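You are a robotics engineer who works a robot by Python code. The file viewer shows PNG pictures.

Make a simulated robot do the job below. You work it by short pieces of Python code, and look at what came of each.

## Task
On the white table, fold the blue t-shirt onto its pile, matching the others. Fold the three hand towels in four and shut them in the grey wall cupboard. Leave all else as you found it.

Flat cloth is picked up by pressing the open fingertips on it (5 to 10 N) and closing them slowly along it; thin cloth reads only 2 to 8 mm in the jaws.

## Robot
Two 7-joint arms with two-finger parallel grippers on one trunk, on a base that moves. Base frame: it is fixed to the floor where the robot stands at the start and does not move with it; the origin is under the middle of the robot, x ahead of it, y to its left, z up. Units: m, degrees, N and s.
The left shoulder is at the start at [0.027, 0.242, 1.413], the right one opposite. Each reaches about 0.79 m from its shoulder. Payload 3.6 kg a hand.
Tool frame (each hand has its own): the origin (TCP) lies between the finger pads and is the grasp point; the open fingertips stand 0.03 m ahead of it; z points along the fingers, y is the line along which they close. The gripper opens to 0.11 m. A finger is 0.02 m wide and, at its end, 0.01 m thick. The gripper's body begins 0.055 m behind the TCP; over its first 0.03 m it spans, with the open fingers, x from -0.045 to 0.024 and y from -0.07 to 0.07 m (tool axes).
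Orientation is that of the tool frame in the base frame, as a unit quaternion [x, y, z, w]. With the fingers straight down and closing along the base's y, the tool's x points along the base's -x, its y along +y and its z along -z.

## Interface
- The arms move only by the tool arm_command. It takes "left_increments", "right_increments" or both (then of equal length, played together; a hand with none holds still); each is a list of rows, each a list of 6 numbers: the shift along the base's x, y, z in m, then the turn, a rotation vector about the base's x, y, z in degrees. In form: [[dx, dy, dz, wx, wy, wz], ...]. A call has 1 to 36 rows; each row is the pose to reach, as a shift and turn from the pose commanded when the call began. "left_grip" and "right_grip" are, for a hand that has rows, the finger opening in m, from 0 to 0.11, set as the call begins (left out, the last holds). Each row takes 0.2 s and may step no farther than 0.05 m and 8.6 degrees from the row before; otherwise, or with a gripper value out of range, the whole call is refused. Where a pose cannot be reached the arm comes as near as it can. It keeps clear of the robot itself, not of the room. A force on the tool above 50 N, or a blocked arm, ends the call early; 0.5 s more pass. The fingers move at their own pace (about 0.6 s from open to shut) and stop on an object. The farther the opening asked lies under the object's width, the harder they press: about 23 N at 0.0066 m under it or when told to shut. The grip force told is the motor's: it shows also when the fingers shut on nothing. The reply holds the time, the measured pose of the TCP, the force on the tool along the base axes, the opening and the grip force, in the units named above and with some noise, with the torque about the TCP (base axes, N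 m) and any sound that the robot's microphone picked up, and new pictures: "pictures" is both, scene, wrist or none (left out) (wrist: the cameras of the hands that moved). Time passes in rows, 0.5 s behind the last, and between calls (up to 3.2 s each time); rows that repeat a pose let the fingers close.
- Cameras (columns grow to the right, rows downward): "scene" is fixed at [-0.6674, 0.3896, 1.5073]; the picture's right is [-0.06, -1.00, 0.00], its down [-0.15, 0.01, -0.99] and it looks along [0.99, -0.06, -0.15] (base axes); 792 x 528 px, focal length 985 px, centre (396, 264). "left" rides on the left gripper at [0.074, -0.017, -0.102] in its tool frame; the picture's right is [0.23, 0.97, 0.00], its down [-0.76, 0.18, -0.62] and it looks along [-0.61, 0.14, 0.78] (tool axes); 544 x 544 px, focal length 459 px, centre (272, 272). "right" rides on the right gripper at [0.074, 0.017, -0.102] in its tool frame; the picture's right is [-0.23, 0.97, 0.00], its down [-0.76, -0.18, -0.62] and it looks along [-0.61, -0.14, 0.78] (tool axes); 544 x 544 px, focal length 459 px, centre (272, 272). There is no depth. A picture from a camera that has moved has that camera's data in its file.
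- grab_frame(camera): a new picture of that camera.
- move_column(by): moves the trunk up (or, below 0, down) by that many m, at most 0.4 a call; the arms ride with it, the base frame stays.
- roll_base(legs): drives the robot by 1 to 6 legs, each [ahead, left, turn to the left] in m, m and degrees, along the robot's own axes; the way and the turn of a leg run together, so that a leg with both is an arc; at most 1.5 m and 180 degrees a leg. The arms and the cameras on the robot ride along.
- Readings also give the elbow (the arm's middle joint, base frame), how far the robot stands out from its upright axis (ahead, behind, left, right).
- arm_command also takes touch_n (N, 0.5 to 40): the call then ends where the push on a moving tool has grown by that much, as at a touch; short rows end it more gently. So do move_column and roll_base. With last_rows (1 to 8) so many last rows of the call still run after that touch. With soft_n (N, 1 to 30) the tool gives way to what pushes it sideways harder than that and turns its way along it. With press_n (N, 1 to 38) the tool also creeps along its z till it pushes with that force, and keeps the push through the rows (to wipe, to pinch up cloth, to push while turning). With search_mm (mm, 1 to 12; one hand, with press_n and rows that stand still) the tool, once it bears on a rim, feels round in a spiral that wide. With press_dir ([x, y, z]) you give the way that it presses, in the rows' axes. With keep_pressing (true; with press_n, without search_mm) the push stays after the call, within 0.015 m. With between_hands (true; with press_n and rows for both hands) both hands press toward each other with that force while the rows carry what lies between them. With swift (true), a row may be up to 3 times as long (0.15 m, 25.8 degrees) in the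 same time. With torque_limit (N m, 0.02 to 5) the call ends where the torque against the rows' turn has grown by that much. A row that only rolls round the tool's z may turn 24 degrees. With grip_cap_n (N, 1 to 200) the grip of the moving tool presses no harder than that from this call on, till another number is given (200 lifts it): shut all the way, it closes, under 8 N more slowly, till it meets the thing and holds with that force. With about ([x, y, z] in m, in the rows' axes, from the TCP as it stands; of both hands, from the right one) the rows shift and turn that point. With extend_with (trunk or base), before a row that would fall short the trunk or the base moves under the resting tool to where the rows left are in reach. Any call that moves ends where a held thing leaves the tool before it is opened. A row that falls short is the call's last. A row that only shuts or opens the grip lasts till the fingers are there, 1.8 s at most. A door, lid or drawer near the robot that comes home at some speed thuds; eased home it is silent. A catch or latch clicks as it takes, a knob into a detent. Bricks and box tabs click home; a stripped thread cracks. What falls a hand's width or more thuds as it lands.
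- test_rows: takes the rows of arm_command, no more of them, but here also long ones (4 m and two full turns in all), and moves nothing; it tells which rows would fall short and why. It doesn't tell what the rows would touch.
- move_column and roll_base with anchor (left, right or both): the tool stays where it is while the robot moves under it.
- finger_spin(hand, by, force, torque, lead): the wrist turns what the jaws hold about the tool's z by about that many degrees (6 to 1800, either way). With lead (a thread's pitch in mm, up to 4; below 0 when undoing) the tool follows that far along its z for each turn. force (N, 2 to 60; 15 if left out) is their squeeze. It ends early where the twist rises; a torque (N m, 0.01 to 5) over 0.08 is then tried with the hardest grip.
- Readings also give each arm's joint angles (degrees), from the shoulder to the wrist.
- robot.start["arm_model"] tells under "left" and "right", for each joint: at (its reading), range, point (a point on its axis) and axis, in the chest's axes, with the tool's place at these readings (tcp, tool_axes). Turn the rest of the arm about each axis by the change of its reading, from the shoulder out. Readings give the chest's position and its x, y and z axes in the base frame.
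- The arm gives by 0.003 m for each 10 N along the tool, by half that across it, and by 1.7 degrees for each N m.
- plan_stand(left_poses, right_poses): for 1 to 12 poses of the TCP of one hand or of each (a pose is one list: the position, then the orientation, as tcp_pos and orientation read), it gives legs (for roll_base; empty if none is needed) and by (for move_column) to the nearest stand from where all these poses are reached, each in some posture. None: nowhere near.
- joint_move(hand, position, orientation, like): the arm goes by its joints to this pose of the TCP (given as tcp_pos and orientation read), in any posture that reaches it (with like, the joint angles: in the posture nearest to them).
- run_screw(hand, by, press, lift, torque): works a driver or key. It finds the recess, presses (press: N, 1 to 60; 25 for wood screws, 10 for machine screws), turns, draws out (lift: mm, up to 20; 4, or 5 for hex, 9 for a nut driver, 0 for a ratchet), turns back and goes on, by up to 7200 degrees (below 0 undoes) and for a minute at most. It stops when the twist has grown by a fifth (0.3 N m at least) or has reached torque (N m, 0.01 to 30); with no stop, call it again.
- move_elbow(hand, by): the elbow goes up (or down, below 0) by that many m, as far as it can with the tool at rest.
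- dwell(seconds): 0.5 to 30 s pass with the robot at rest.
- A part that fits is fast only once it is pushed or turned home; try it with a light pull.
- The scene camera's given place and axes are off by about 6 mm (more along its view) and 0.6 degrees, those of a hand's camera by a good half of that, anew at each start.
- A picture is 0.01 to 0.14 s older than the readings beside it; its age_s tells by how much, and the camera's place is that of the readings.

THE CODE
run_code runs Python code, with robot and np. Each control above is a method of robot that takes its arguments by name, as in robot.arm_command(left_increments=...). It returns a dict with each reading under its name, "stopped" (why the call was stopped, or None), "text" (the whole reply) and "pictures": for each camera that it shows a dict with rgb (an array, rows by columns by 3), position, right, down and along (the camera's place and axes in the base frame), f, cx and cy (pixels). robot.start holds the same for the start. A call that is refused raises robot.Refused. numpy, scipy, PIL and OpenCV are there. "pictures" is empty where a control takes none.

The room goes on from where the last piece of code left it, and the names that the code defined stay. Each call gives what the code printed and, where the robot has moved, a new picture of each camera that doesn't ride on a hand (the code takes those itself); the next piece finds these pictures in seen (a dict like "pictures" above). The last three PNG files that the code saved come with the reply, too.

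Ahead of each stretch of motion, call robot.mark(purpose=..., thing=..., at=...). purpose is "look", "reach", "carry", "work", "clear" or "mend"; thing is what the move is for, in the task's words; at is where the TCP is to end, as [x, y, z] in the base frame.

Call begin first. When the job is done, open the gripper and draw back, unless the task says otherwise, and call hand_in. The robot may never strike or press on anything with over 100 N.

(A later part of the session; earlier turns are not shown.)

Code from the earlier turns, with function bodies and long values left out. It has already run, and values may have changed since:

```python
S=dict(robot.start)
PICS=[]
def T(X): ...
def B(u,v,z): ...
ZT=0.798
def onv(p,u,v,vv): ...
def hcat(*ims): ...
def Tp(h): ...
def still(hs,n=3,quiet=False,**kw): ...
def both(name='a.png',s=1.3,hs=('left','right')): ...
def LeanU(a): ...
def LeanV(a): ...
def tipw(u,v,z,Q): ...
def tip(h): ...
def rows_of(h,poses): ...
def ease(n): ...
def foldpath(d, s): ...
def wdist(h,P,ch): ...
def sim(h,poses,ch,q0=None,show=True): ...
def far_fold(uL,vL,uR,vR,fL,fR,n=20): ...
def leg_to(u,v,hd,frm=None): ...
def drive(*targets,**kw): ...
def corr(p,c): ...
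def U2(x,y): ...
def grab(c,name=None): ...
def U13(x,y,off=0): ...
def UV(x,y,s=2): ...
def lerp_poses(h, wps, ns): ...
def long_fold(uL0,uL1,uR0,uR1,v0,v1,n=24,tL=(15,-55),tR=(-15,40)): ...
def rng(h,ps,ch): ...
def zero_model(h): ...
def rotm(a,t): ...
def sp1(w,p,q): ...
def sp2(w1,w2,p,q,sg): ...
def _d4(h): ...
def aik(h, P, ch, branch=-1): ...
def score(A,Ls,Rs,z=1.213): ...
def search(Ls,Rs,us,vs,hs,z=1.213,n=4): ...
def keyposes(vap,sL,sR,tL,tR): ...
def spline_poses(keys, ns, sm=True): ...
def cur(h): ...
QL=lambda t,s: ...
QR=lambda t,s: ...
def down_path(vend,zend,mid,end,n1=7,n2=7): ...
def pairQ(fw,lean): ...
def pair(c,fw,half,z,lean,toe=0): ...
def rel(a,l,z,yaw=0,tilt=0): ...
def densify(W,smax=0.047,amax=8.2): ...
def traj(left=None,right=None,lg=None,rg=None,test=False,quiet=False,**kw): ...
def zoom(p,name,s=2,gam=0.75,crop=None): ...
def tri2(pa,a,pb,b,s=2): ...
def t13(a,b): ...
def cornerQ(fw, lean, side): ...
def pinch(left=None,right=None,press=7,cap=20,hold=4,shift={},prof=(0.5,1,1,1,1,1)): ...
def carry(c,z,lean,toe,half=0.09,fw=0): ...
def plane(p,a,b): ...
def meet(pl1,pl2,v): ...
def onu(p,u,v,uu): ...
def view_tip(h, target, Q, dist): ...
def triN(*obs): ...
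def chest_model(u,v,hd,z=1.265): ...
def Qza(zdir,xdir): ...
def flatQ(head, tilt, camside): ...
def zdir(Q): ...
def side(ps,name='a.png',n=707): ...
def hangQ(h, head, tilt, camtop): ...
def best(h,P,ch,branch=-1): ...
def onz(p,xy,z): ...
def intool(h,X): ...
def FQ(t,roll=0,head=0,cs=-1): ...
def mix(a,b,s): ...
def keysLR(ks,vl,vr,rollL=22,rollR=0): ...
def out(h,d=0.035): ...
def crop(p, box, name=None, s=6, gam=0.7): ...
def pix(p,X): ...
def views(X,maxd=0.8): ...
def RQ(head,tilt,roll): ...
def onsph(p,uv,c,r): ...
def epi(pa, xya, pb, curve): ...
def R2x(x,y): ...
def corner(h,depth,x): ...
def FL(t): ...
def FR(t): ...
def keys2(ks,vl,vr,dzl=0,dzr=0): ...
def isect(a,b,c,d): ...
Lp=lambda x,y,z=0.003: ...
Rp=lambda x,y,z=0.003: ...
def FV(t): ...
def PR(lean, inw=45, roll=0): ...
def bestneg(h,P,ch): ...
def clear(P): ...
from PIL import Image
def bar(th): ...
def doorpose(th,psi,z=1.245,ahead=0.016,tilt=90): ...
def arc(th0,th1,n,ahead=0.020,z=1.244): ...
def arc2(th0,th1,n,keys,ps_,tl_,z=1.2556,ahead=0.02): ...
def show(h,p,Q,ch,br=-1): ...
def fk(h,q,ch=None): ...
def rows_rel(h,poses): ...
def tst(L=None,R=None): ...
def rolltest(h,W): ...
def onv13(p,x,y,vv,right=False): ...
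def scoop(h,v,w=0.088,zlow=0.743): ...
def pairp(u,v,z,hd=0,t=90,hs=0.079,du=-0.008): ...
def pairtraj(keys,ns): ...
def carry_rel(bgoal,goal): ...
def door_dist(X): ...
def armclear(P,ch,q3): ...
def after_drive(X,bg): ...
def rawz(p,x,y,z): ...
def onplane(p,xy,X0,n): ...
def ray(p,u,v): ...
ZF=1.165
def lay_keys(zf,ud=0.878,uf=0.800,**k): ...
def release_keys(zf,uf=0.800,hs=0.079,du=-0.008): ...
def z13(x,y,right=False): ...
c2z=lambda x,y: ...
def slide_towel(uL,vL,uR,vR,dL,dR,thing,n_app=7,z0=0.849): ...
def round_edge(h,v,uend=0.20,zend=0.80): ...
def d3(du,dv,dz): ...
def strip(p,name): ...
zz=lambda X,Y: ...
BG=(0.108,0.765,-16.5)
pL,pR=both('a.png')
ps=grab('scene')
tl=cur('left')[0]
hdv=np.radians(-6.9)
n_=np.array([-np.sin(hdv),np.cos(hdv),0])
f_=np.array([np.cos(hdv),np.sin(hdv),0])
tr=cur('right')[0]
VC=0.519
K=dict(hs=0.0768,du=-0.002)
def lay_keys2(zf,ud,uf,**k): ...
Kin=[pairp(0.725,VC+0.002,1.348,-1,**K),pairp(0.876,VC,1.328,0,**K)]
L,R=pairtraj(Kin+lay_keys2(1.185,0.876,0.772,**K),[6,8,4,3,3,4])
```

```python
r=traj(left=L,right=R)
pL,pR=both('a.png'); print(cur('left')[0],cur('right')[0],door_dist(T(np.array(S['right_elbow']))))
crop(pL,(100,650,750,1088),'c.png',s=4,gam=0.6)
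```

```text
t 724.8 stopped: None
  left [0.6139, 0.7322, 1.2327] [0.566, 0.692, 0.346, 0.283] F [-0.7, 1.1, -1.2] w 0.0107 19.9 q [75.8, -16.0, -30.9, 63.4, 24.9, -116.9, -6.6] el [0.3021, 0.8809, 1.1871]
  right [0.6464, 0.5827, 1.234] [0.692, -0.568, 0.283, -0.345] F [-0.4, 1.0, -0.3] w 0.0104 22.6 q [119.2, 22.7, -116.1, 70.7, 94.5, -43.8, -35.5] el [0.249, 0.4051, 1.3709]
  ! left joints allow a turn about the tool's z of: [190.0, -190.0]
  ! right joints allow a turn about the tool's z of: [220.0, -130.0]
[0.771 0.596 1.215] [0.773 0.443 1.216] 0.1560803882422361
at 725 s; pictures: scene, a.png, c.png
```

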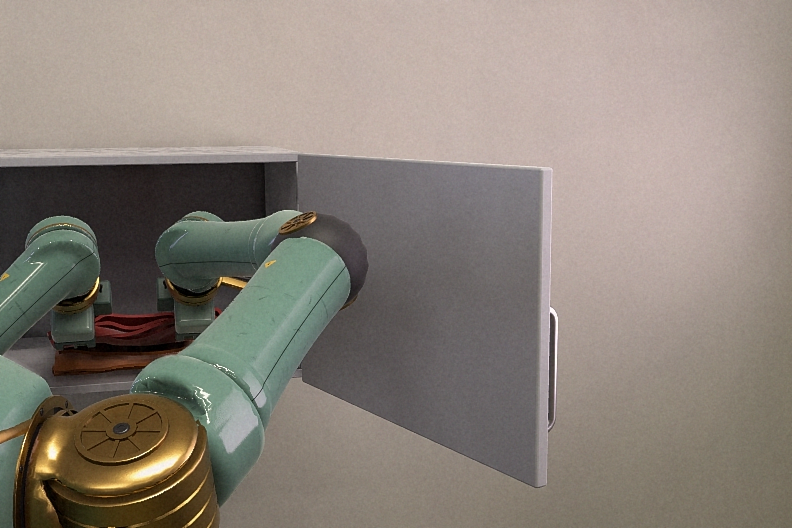

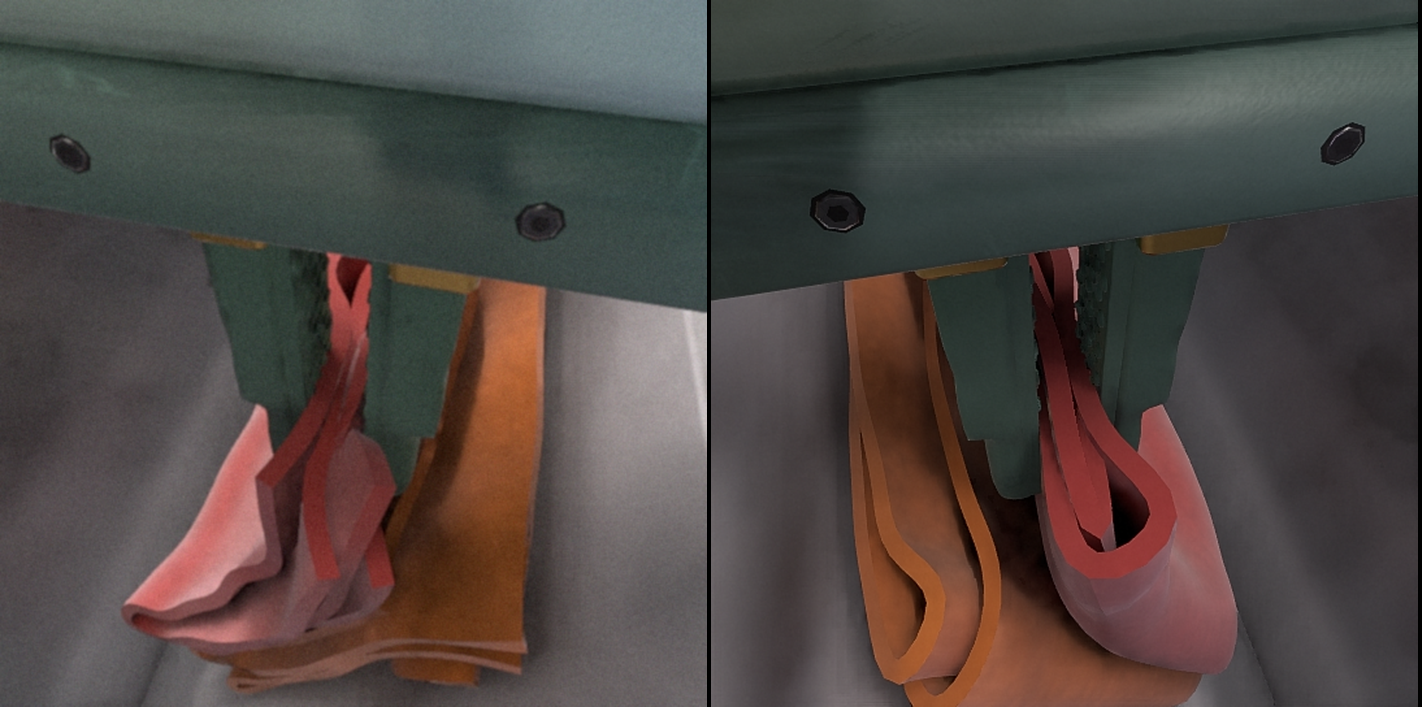

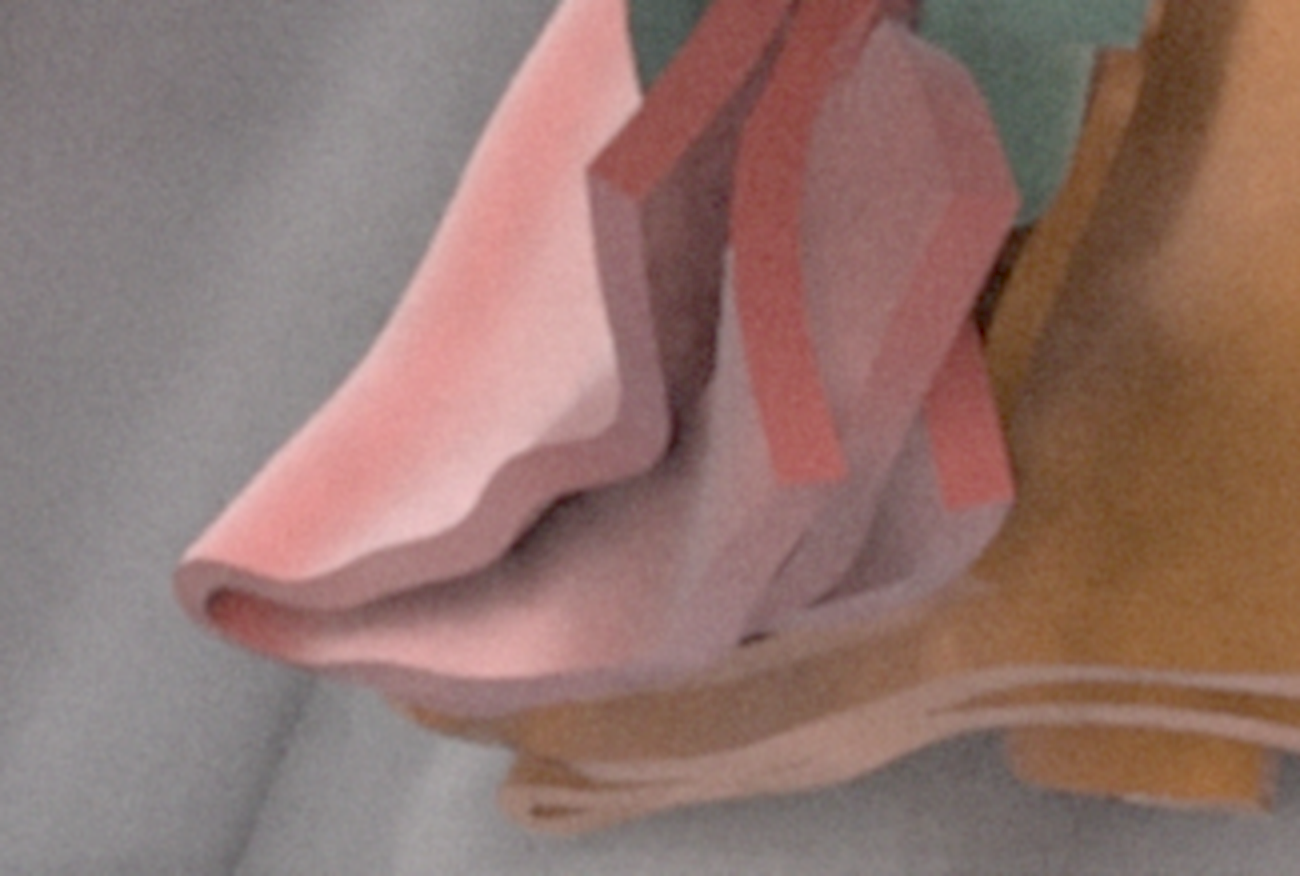

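```python
h=ZF-ZT
print('orange near',np.round(Lp(524,665,h+0.003),3),np.round(Rp(885,680,h+0.006),3),'far',np.round(Lp(235,692,h+0.002),3))
def release_keys(zf,uf,hs,du):
    return [pairp(uf-0.003,VC,zf+0.036,0,53,hs=hs,du=du),pairp(uf-0.04,VC,zf+0.042,0,53,hs=hs+0.007,du=du),pairp(uf-0.075,VC,zf+0.06,0,53,hs=hs+0.011,du=du),pairp(0.675,VC+0.005,zf+0.09,0,53,hs=hs+0.012,du=0)]
L,R=pairtraj(release_keys(1.185,0.772,**K),[2,4,3,3])
traj(left=L,right=R,test=True)
robot.mark(purpose="clear",thing="red hand towel",at=[float(x) for x in R[-1][0]])
r=traj(left=L,right=R,lg=0.032,rg=0.032,grip_cap_n=200)
pL,pR=both('a.png'); print(cur('left')[0],cur('right')[0],door_dist(T(np.array(S['right_elbow']))))
ps=grab('scene'); Image.fromarray(ps['rgb'][290:400,30:250]).resize((1320,660),Image.LANCZOS).save('s.png')
```

```text
orange near [0.752 0.633 1.168] [0.756 0.406 1.171] far [0.893 0.64  1.167]
13 every row is in reach
t 728.0 stopped: None
  left [0.5173, 0.7291, 1.2936] [0.568, 0.692, 0.346, 0.28] F [-0.7, 1.3, -1.3] w 0.0316 0.0 q [72.2, -23.7, -26.4, 84.3, 37.1, -152.4, 7.1] el [0.2797, 0.846, 1.1761]
  right [0.5523, 0.5546, 1.2924] [0.694, -0.565, 0.281, -0.346] F [-0.8, 0.8, -0.2] w 0.0316 0.1 q [134.0, 37.1, -118.1, 95.8, 94.7, -51.4, -25.3] el [0.18, 0.3391, 1.416]
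  ! left joints allow a turn about the tool's z of: [210.0, -160.0]
  ! right joints allow a turn about the tool's z of: [200.0, -140.0]
[0.675 0.613 1.275] [0.675 0.435 1.274] 0.13445799502315114
at 728 s; pictures: scene, a.png, s.png
```

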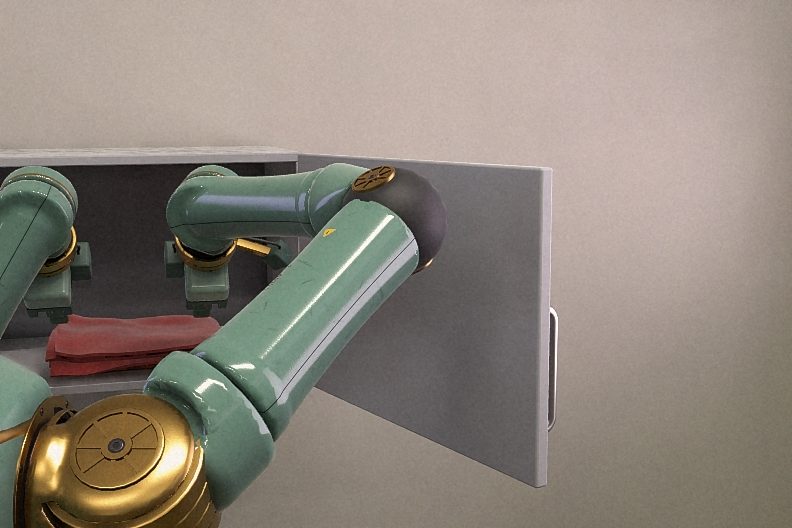

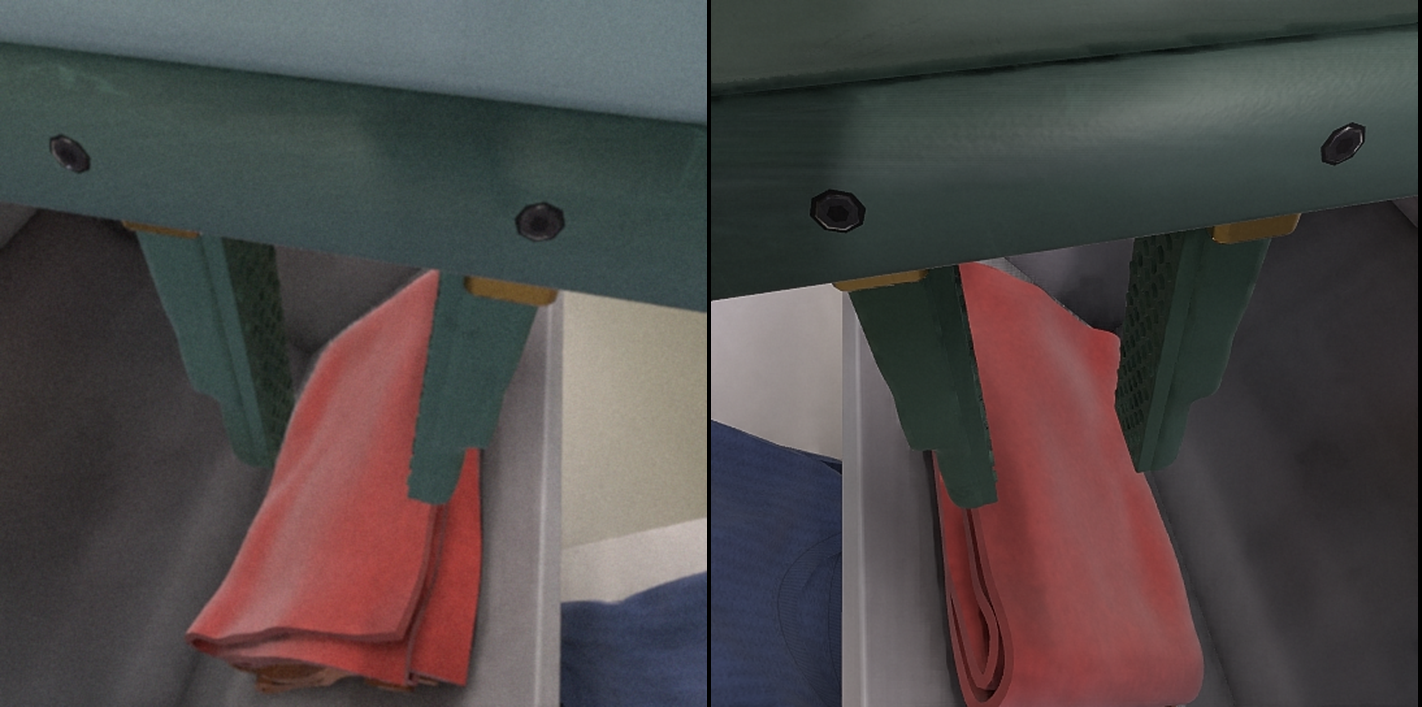

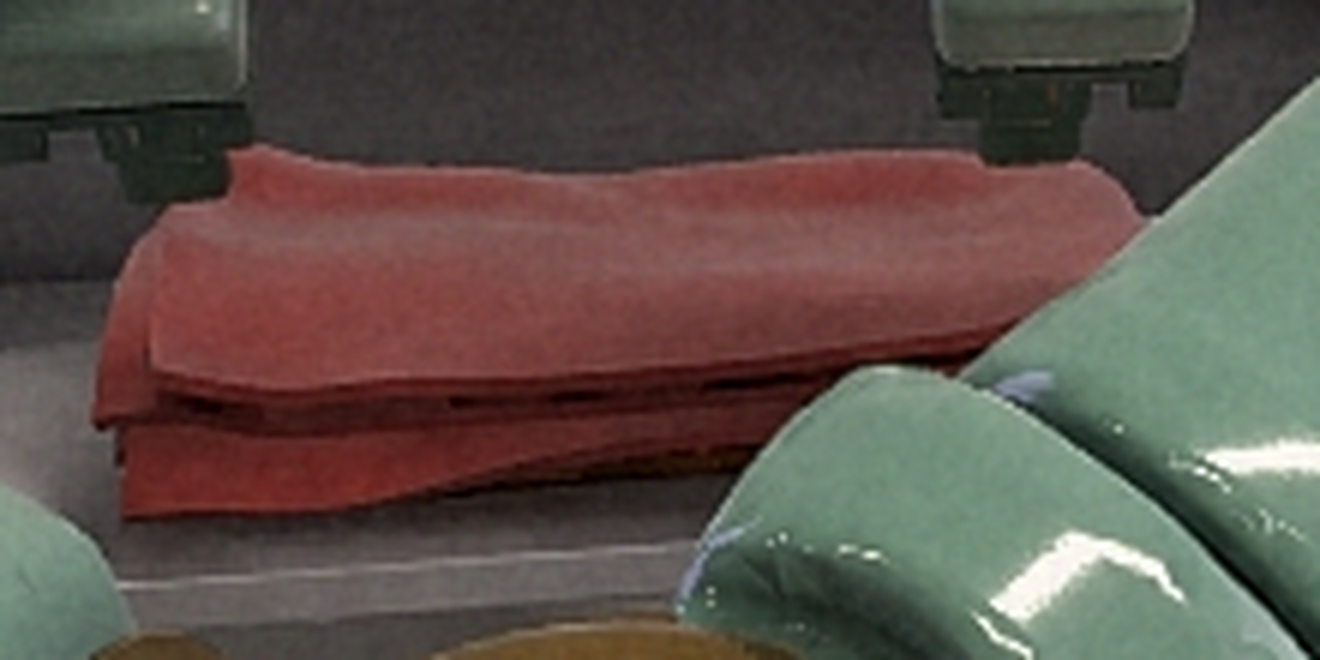

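```python
print('red near',np.round(Lp(467,685,h+0.004),3),'top corner',np.round(Lp(402,640,h+0.025),3),'far',np.round(Lp(188,637,h+0.045),3),'right',np.round(Rp(965,700,h+0.02),3),np.round(Rp(1200,690,h+0.04),3))
print([np.round(onu(ps,*xy,0.89),3) for xy in [(74,314),(130,319),(180,315)]])
robot.mark(purpose="reach",thing="green hand towel",at=[float(x) for x in tipw(0.50,1.47,0.845,FR(45))[0]])
drive((-0.175,1.55,0))
print(cur('left')[0],cur('right')[0])
L,R=pairtraj([pairp(0.385,1.55,0.945,0,45,hs=0.082,du=0)],[12])
traj(left=L,right=R,test=True)
```

```text
red near [0.735 0.637 1.169] top corner [0.75  0.628 1.19 ] far [0.913 0.625 1.21 ] right [0.729 0.405 1.185] [0.869 0.402 1.205]
[array([0.89 , 0.604, 1.221]), array([0.89 , 0.526, 1.209]), array([0.89 , 0.454, 1.212])]
t 733.5 stopped: None
  left [0.0815, 1.6192, 1.2933] [0.461, 0.769, 0.379, 0.229] F [-0.9, 0.6, -1.4] w 0.0316 0.0 q [72.1, -23.6, -26.2, 84.5, 37.2, -152.2, 7.1] el [-0.18, 1.6628, 1.1749]
  right [0.165, 1.461, 1.2916] [0.768, -0.46, 0.228, -0.384] F [-1.1, 0.6, -0.4] w 0.0316 0.0 q [134.0, 37.1, -118.1, 95.8, 94.7, -51.3, -25.2] el [-0.1301, 1.148, 1.416]
base (array([-0.171,  1.559]), 0.3) stands out [0.66, 0.31, 0.31, 0.49]
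[0.423 1.578 1.275] [0.473 1.407 1.274]
13 every row is in reach
at 734 s; pictures: scene
```

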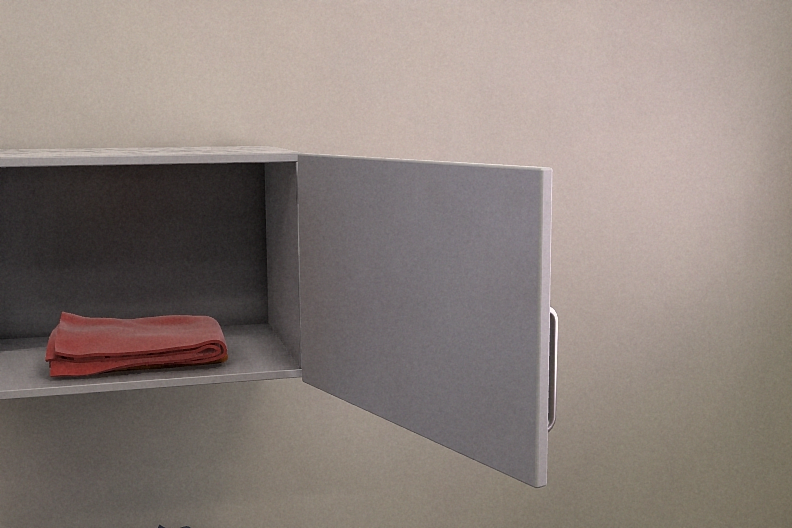

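```python
r=traj(left=L,right=R,lg=0.07,rg=0.07)
pL,pR=both('a.png'); print(cur('left')[0],cur('right')[0])
print(views((0.277,1.55,ZT),maxd=0.7)[-12:])
```

```text
t 736.6 stopped: None
  left [0.0331, 1.6725, 0.9659] [0.585, 0.715, 0.298, 0.242] F [-0.7, 1.4, -1.4] w 0.0696 0.2 q [39.2, 14.8, -51.6, 104.3, 32.6, -103.8, -4.5] el [-0.2979, 1.837, 1.014]
  right [0.0662, 1.5113, 0.9663] [0.717, -0.583, 0.242, -0.296] F [-0.4, 0.7, -0.2] w 0.0696 0.1 q [98.4, 21.1, -124.3, 106.5, 53.7, -77.1, 43.8] el [-0.0609, 1.2418, 1.2589]
  ! left joints allow a turn about the tool's z of: [230.0, -90.0]
  ! right joints allow a turn about the tool's z of: [210.0, -230.0]
[0.384 1.633 0.945] [0.385 1.468 0.945]
[(11, None, (723, 595), 0.17, [0.29, 1.65, 0.93]), (17, None, (648, 1058), 0.47, [0.22, 1.62, 1.26]), (28, 'left', (929, 516), 0.54, [0.46, 1.88, 1.18]), (38, 'right', (394, 772), 0.48, [0.29, 1.34, 1.23]), (45, 'right', (125, 818), 0.32, [0.33, 1.27, 0.94]), (47, 'right', (132, 842), 0.36, [0.34, 1.2, 0.88]), (49, 'right', (167, 798), 0.43, [0.34, 1.14, 0.87]), (55, 'right', (209, 833), 0.49, [0.36, 1.07, 0.86]), (57, 'right', (252, 849), 0.54, [0.36, 1.02, 0.83]), (103, 'right', (61, 1024), 0.56, [0.41, 1.11, 1.12]), (107, 'right', (106, 1045), 0.61, [0.4, 1.07, 1.16]), (129, 'right', (137, 739), 0.68, [0.21, 0.93, 1.06])]
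at 737 s; pictures: scene, a.png
```

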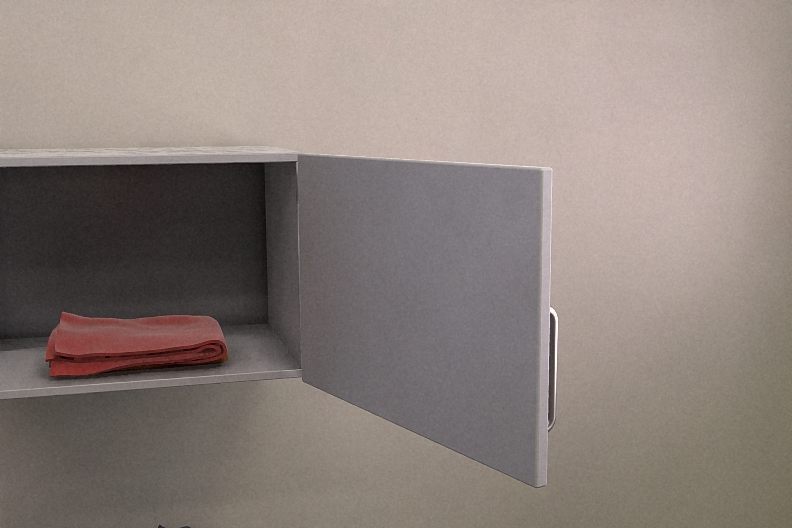

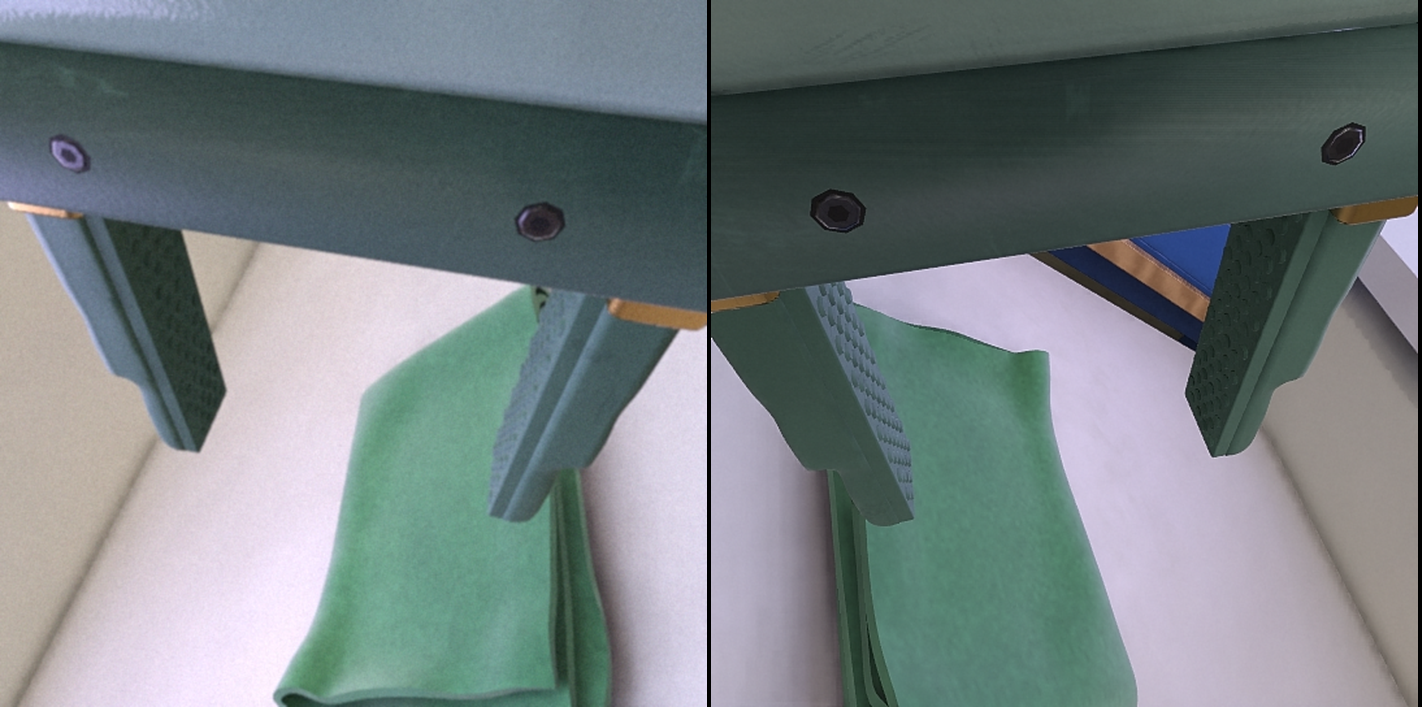

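```python
print('lowest edge',[np.round(Lp(*xy,0.003),3) for xy in [(611,690),(600,600),(582,472)]],[np.round(Rp(*xy,0.003),3) for xy in [(829,475),(838,600),(844,700)]])
print('top edge',[np.round(Lp(*xy,0.013),3) for xy in [(556,687),(551,600),(550,490)]],[np.round(Rp(*xy,0.015),3) for xy in [(866,520),(872,620),(895,700)]])
print('mid edge',[np.round(Lp(*xy,0.008),3) for xy in [(574,700),(562,520)]],[np.round(Rp(*xy,0.008),3) for xy in [(855,520),(866,660)]])
print('far',[np.round(Lp(*xy,0.015),3) for xy in [(274,697),(335,560),(364,395)]],[np.round(Rp(*xy,0.015),3) for xy in [(1048,353),(1068,490),(1137,695)]])
print('left end',np.round(Rp(950,330,0.012),3),np.round(Lp(440,693,0.012),3),'right end',np.round(Lp(450,335,0.02),3))
zoom(PICS[38],'z.png')
```

```text
lowest edge [array([0.392, 1.649, 0.801]), array([0.395, 1.618, 0.801]), array([0.402, 1.561, 0.801])] [array([0.403, 1.544, 0.801]), array([0.408, 1.488, 0.801]), array([0.411, 1.453, 0.801])]
top edge [array([0.407, 1.651, 0.811]), array([0.41 , 1.621, 0.811]), array([0.412, 1.573, 0.811])] [array([0.414, 1.518, 0.813]), array([0.415, 1.477, 0.813]), array([0.424, 1.449, 0.813])]
mid edge [array([0.403, 1.654, 0.806]), array([0.409, 1.585, 0.806])] [array([0.413, 1.521, 0.806]), array([0.417, 1.465, 0.806])]
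far [array([0.567, 1.664, 0.813]), array([0.545, 1.594, 0.813]), array([0.558, 1.474, 0.813])] [array([0.571, 1.678, 0.813]), array([0.553, 1.558, 0.813]), array([0.567, 1.443, 0.813])]
left end [0.479 1.661 0.81 ] [0.46  1.656 0.81 ] right end [0.481 1.457 0.818]
at 737 s; pictures: z.png
```

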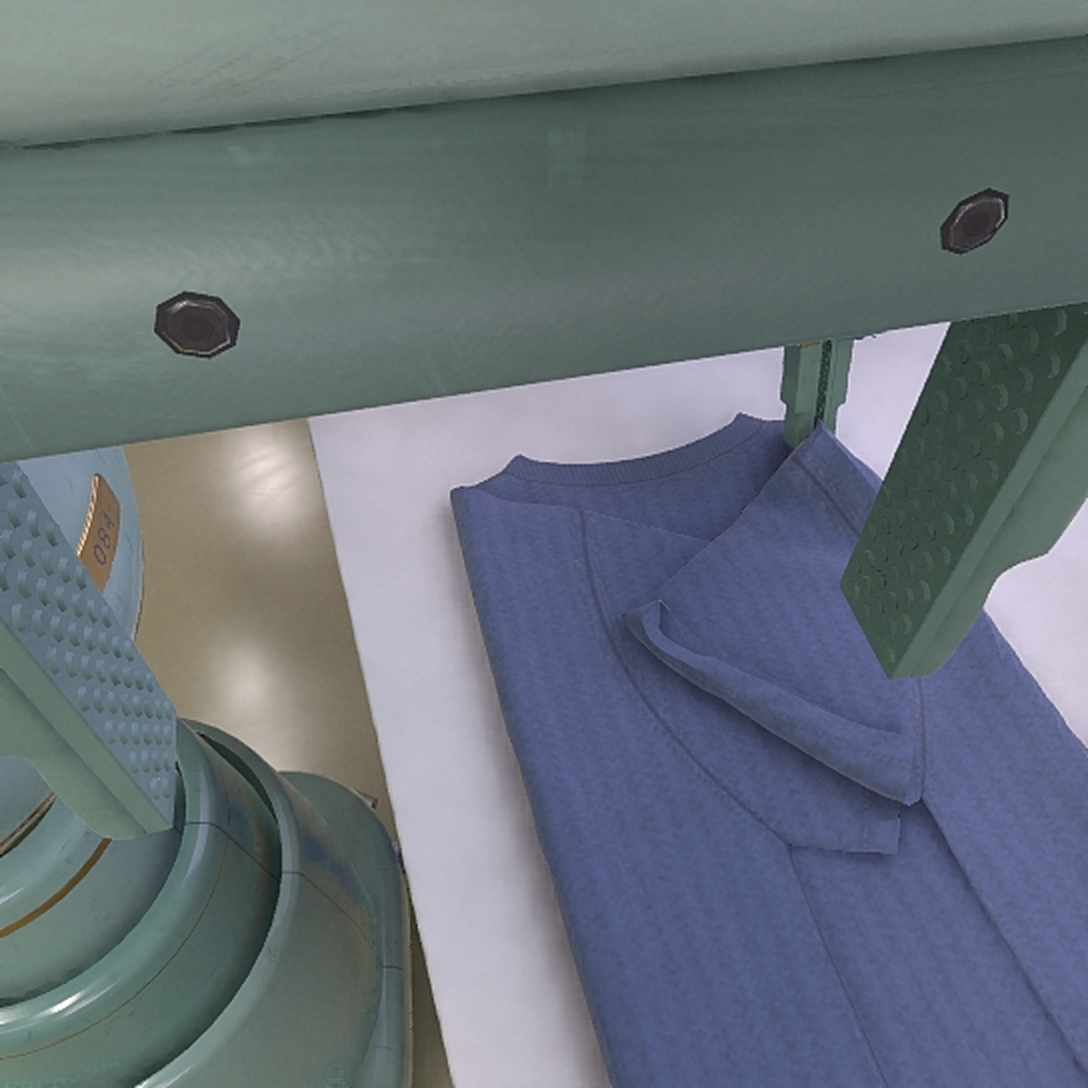

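```python
print([np.round(onz(PICS[38],xy,ZT-0.001),3) for xy in [(308,420),(383,770),(453,1085)]])
def edge_from(i):
    p=PICS[i]; out=[]
    import cv2
    g=cv2.cvtColor(p['rgb'],cv2.COLOR_RGB2LAB).astype(float)
    for vv in np.arange(0.7,1.8,0.1):
        us=np.arange(0.255,0.30,0.0005)
        P=np.array([B(u,vv,ZT-0.001) for u in us])-np.array(p['position'])
        zc=P@np.array(p['along'])
        if zc.min()<0.15 or zc.max()>0.7: continue
        x=p['cx']+p['f']*(P@np.array(p['right']))/zc; y=p['cy']+p['f']*(P@np.array(p['down']))/zc
        if x.min()<2 or x.max()>541 or y.min()<2 or y.max()>300: continue
        val=cv2.remap(g.astype(np.float32),x[None].astype(np.float32),y[None].astype(np.float32),cv2.INTER_LINEAR)[0]
        if val[-8:,0].mean()<170 or val[:8,0].mean()>val[-8:,0].mean()-35 or val[:8,2].mean()<134: continue
        d=np.convolve(np.gradient(val[:,0]),np.ones(3),'same'); out.append((round(float(vv),1),round(float(us[np.argmax(d[3:-3])+3]),4)))
    return out
allv={}
for i,p in enumerate(PICS):
    if p['rgb'].shape[1]!=544: continue
    o=T(np.array(p['position']))
    if o[2]<0.98 or abs(o[0]-0.28)>0.15: continue
    for vv,u in edge_from(i): allv.setdefault(vv,[]).append(u)
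for vv in sorted(allv): print(vv,len(allv[vv]),np.round(np.median(allv[vv]),4))
```

```text
[array([0.273, 1.817, 0.797]), array([0.272, 1.553, 0.797]), array([0.272, 1.409, 0.797])]
0.7 1 0.2715
0.8 2 0.272
0.9 1 0.273
1.0 1 0.2725
1.1 4 0.2712
1.2 5 0.2715
1.3 3 0.2715
1.4 2 0.2735
1.5 1 0.275
1.6 3 0.2715
1.7 4 0.2712
at 737 s; pictures: none, as the robot has not moved
```

```python
r=slide_towel(0.504,1.622,0.510,1.468,(-0.169,0),(-0.178,0),"green hand towel")
pL,pR=both('a.png')
print(cur('left')[0],cur('right')[0])
L=round_edge('left',1.622,0.200,0.790); R=round_edge('right',1.468,0.203,0.802)
traj(left=L,right=R,test=True)
```

```text
t 738.5 stopped: None
  left [0.1533, 1.6844, 0.8702] [0.586, 0.714, 0.295, 0.243] F [-0.3, 0.9, -1.4] w 0.0696 0.0 q [52.7, 3.5, -59.7, 54.4, 22.0, -61.6, -17.2] el [-0.233, 1.7858, 1.0609]
  right [0.1887, 1.5354, 0.871] [0.713, -0.588, 0.242, -0.295] F [-0.8, 0.7, -0.2] w 0.0696 0.1 q [81.3, 7.7, -122.0, 57.3, 48.7, -46.2, 17.1] el [-0.0759, 1.3119, 1.1711]
  ! left joints allow a turn about the tool's z of: [200.0, -150.0]
  ! right joints allow a turn about the tool's z of: [230.0, -200.0]
t 742.3 stopped: None
  left [-0.0127, 1.651, 0.8591] [0.586, 0.713, 0.297, 0.246] F [1.0, 0.7, 3.4] w 0.0687 0.1 q [27.7, 15.5, -58.1, 98.3, 13.8, -87.1, -2.8] el [-0.3521, 1.8281, 0.9829]
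  right [0.0143, 1.5006, 0.8636] [0.713, -0.586, 0.243, -0.298] F [0.7, 2.0, 3.0] w 0.0687 0.1 q [75.3, 23.0, -118.1, 103.0, 37.2, -85.5, 47.6] el [-0.084, 1.228, 1.1471]
  ! left joints allow a turn about the tool's z of: [240.0, -90.0]
  ! right joints allow a turn about the tool's z of: [210.0, -240.0]
[0.335 1.621 0.838] [0.332 1.468 0.842]
13 every row is in reach
at 742 s; pictures: scene, a.png
```

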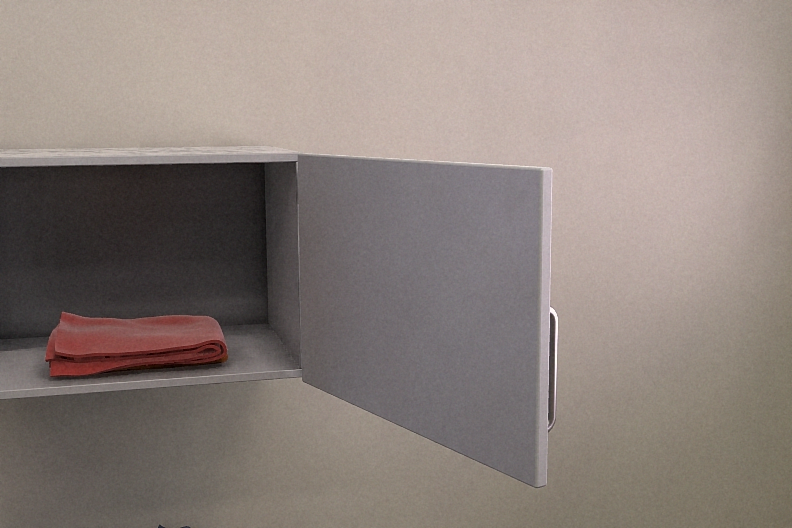

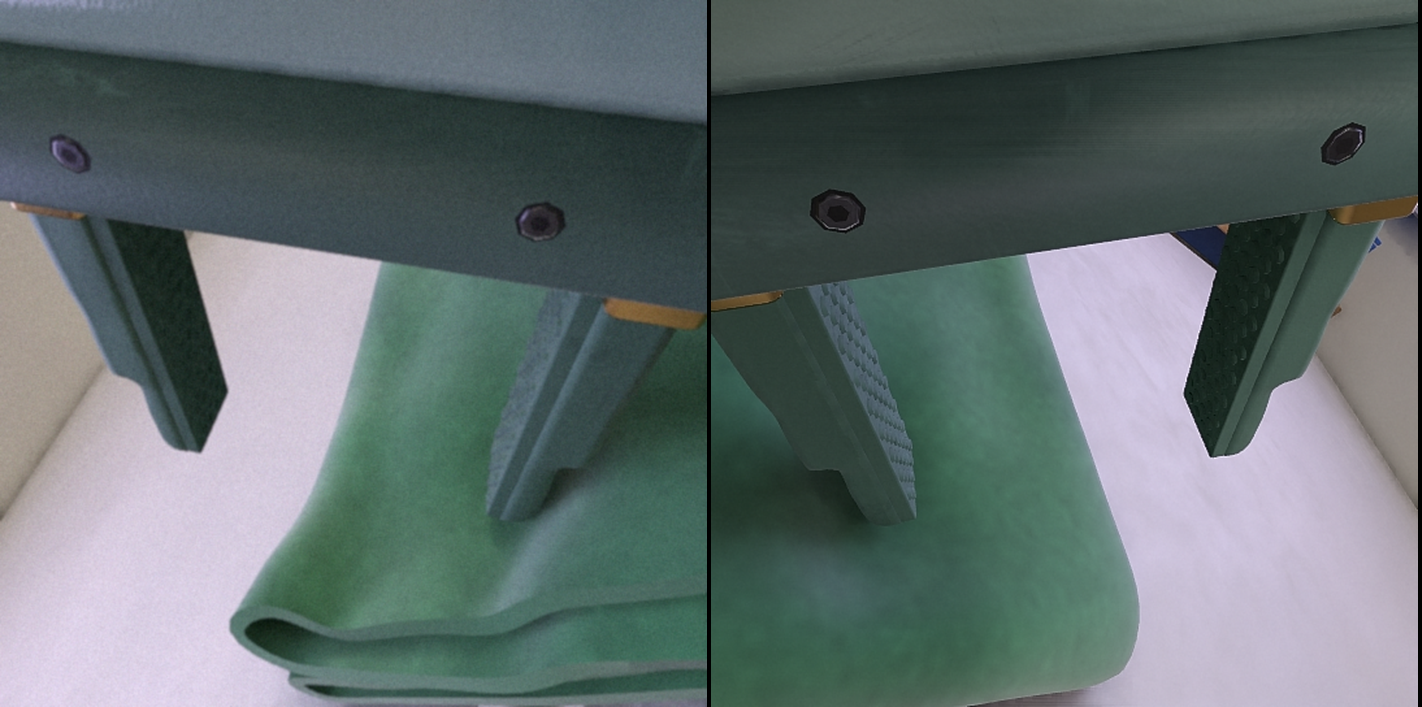

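```python
def round_in(h,v,zend,ug=0.264):
    c=cur(h); F=FL if h=='left' else FR
    return spline_poses([c,(np.array([c[0][0]-0.03,c[0][1],c[0][2]+0.045]),F(50)),(np.array([0.215,v,0.876]),F(72)),(np.array([0.197,v,zend+0.002]),F(90)),(np.array([0.215,v,zend]),F(90)),(np.array([ug,v,zend]),F(90))],[3,4,5,2,4])
L=round_in('left',1.622,0.787); R=round_in('right',1.468,0.803)
for p,Q in L:
    lo=p+Q.apply([0,0,0.03]); y=Q.as_matrix()[:,1]; y=y if y[2]<0 else -y
    print(np.round(T(lo+0.035*y)[[0,2]],3),end=' ')
traj(left=L,right=R,test=True)
robot.mark(purpose="reach",thing="green hand towel",at=[float(x) for x in R[-1][0]])
r=traj(left=L,right=R)
pL,pR=both('a.png'); print(cur('left')[0],cur('right')[0])
```

```text
[0.308 0.824] [0.3   0.843] [0.289 0.855] [0.275 0.855] [0.253 0.852] [0.227 0.849] [0.208 0.845] [0.202 0.839] [0.199 0.821] [0.197 0.797] [0.196 0.773] [0.196 0.757] [0.199 0.753] [0.209 0.752] [0.22  0.752] [0.231 0.752] [0.244 0.752] [0.257 0.752] [0.264 0.752] 19 every row is in reach
t 747.4 stopped: None
  left [-0.0914, 1.6367, 0.7843] [0.447, 0.551, 0.545, 0.447] F [-0.8, 1.3, -1.0] w 0.0696 0.1 q [16.9, 11.7, -78.0, 67.2, -59.4, -85.6, 57.5] el [-0.409, 1.792, 0.9568]
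  right [-0.0611, 1.485, 0.8017] [0.548, -0.449, 0.448, -0.545] F [-1.0, 1.4, -1.9] w 0.0696 0.0 q [46.0, 12.5, -126.5, 76.6, -0.5, -125.0, 87.4] el [-0.179, 1.2639, 1.0149]
  ! left joints allow a turn about the tool's z of: [270.0, -120.0]
  ! right joints allow a turn about the tool's z of: [110.0, -280.0]
[0.264 1.623 0.784] [0.264 1.468 0.802]
at 747 s; pictures: scene, a.png
```

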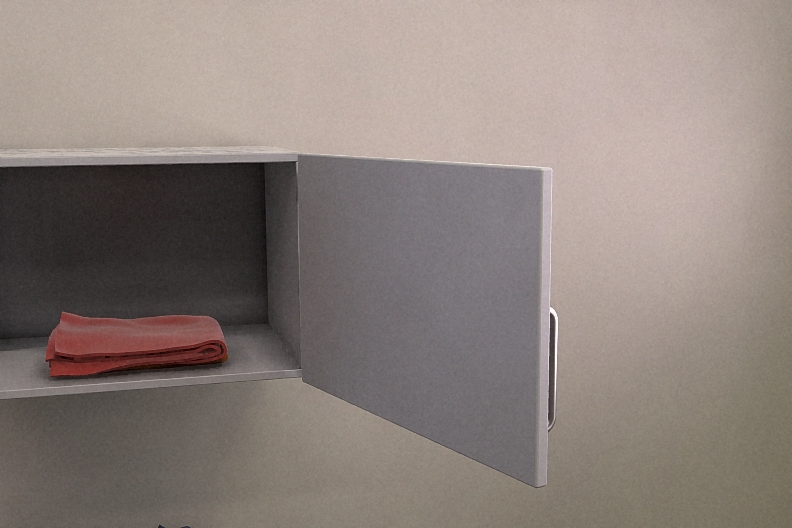

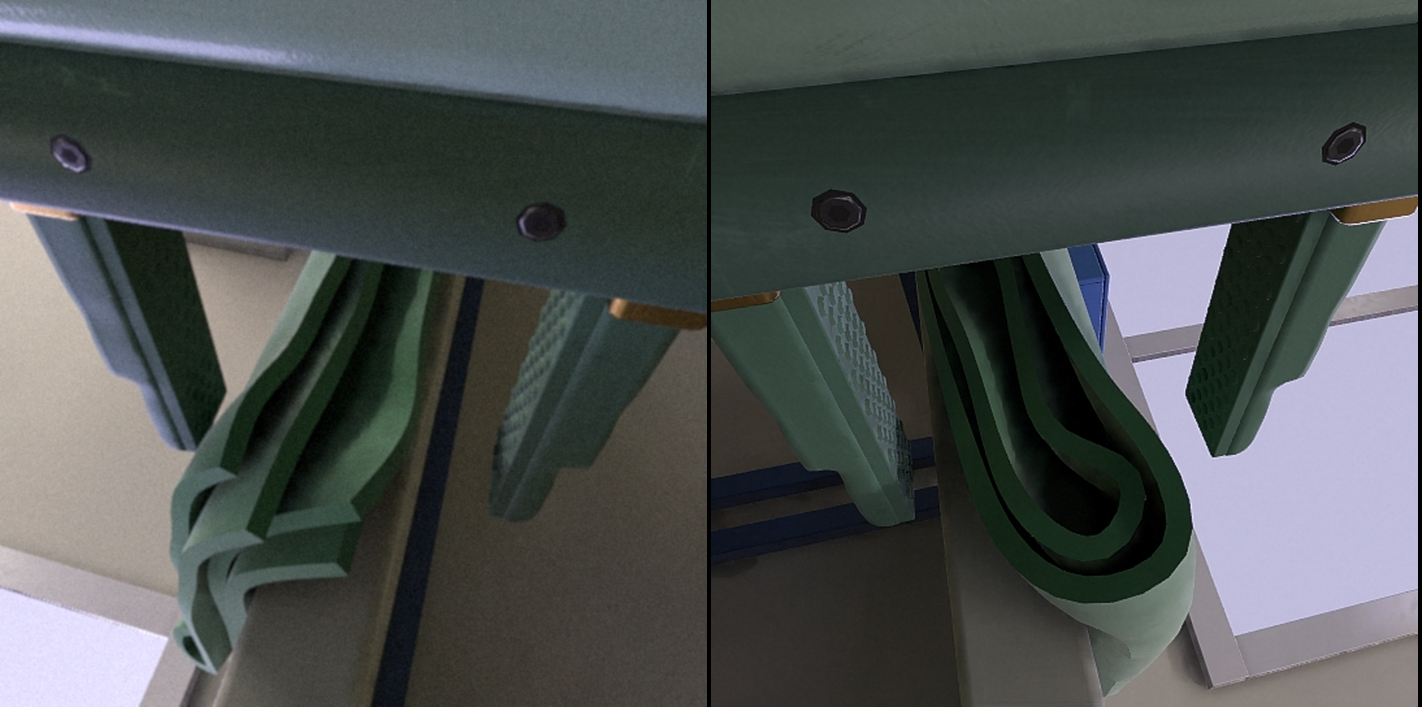

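```python
L=spline_poses([cur('left'),(np.array([0.2625,1.622,0.806]),FL(90))],[3]); L=L+[L[-1]]
R=spline_poses([cur('right'),(np.array([0.2635,1.468,0.806]),FR(90))],[3]); R=R+[R[-1]]
r=traj(left=L,right=R,lg=0.0,rg=0.0,grip_cap_n=22)
pL,pR=both('a.png'); print(cur('left')[0],cur('right')[0])
```

```text
t 749.1 stopped: None
  left [-0.0925, 1.6361, 0.8058] [0.449, 0.549, 0.547, 0.446] F [-1.2, 1.0, -0.9] w 0.0157 21.8 q [17.5, 14.3, -79.0, 74.4, -56.2, -87.0, 52.8] el [-0.4098, 1.806, 0.96]
  right [-0.0615, 1.4852, 0.8058] [0.547, -0.447, 0.45, -0.547] F [-0.6, 1.3, -1.1] w 0.0107 21.2 q [46.2, 12.9, -126.2, 77.6, -0.7, -125.5, 86.9] el [-0.178, 1.2621, 1.016]
  ! left joints allow a turn about the tool's z of: [280.0, -120.0]
  ! right joints allow a turn about the tool's z of: [120.0, -280.0]
[0.263 1.622 0.806] [0.263 1.468 0.806]
at 749 s; pictures: scene, a.png
```

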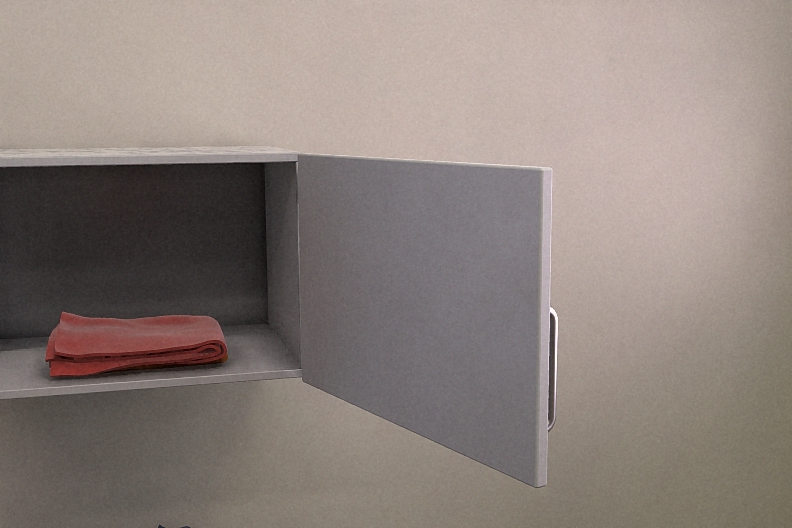

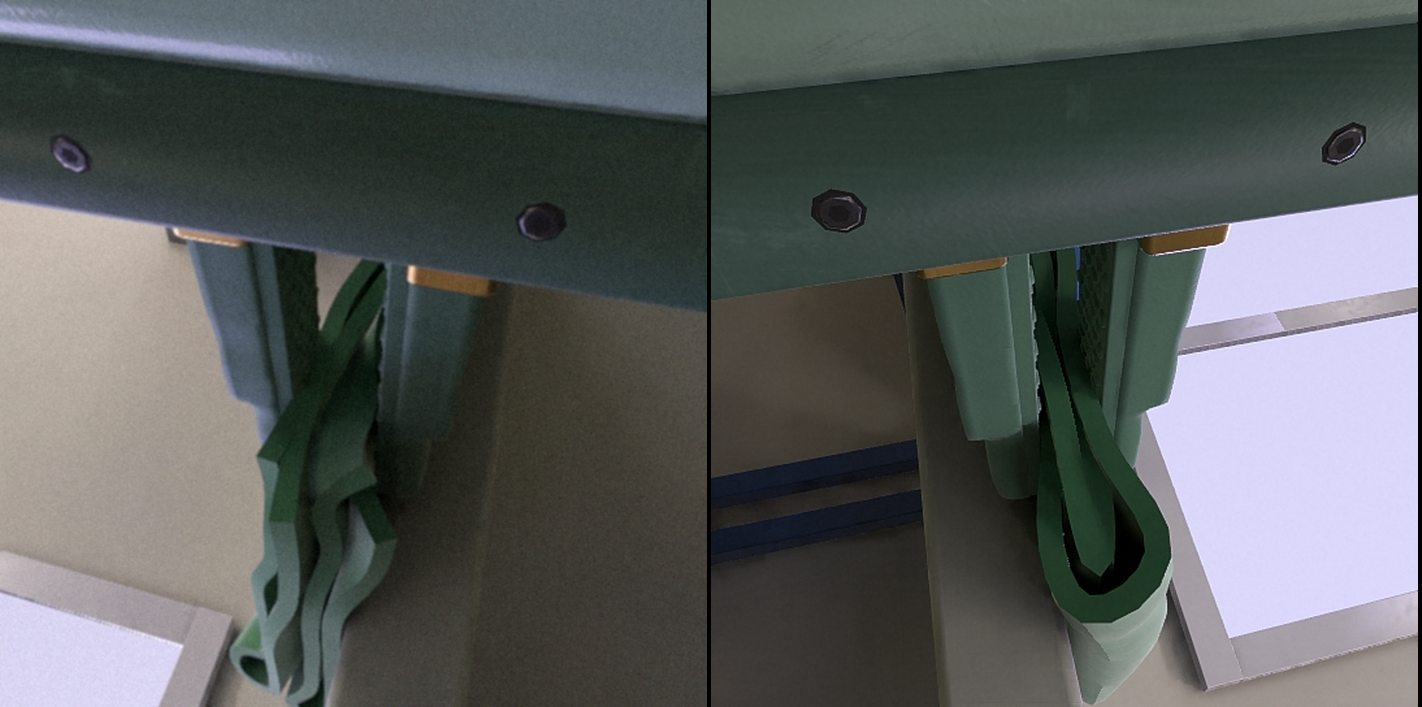

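```python
BG=(0.108,0.765,-16.5)
cc,hd=carry_rel(BG,(0.612,0.532)); hd=hd-7; print(cc,hd)
K=dict(hs=0.0762,du=-0.001)
L,R=pairtraj([pairp(0.264,1.545,0.85,0,**K),pairp(0.315,1.54,0.99,1,**K),pairp(cc[0],cc[1],1.358,hd,**K)],[4,4,11])
traj(left=L,right=R,test=True)
robot.mark(purpose="carry",thing="green hand towel",at=[float(x) for x in B(0.76,0.445,1.245)])
r=traj(left=L,right=R)
pL,pR=both('a.png'); e=after_drive(T(np.array(S['right_elbow'])),BG); print(cur('left')[0],cur('right')[0],e,door_dist(e))
```

```text
[0.379 1.482] 9.8
20 every row is in reach
t 753.5 stopped: None
  left [0.0222, 1.5871, 1.3581] [0.401, 0.582, 0.582, 0.401] F [-1.2, 0.5, -1.3] w 0.0157 21.5 q [63.4, -17.0, -44.7, 108.6, 1.5, -123.0, -15.2] el [-0.1939, 1.687, 1.1252]
  right [0.0786, 1.4456, 1.3576] [-0.583, 0.4, -0.398, 0.584] F [-1.4, 1.7, -1.9] w 0.0107 21.2 q [128.2, 50.0, -106.7, 129.3, 41.2, -77.3, 28.2] el [-0.1431, 1.0909, 1.3749]
  ! left joints allow a turn about the tool's z of: [230.0, -200.0]
  ! right joints allow a turn about the tool's z of: [240.0, -230.0]
[0.365 1.556 1.358] [0.392 1.407 1.358] [0.21  0.252 1.375] 0.1031620967072432
at 754 s; pictures: scene, a.png
```

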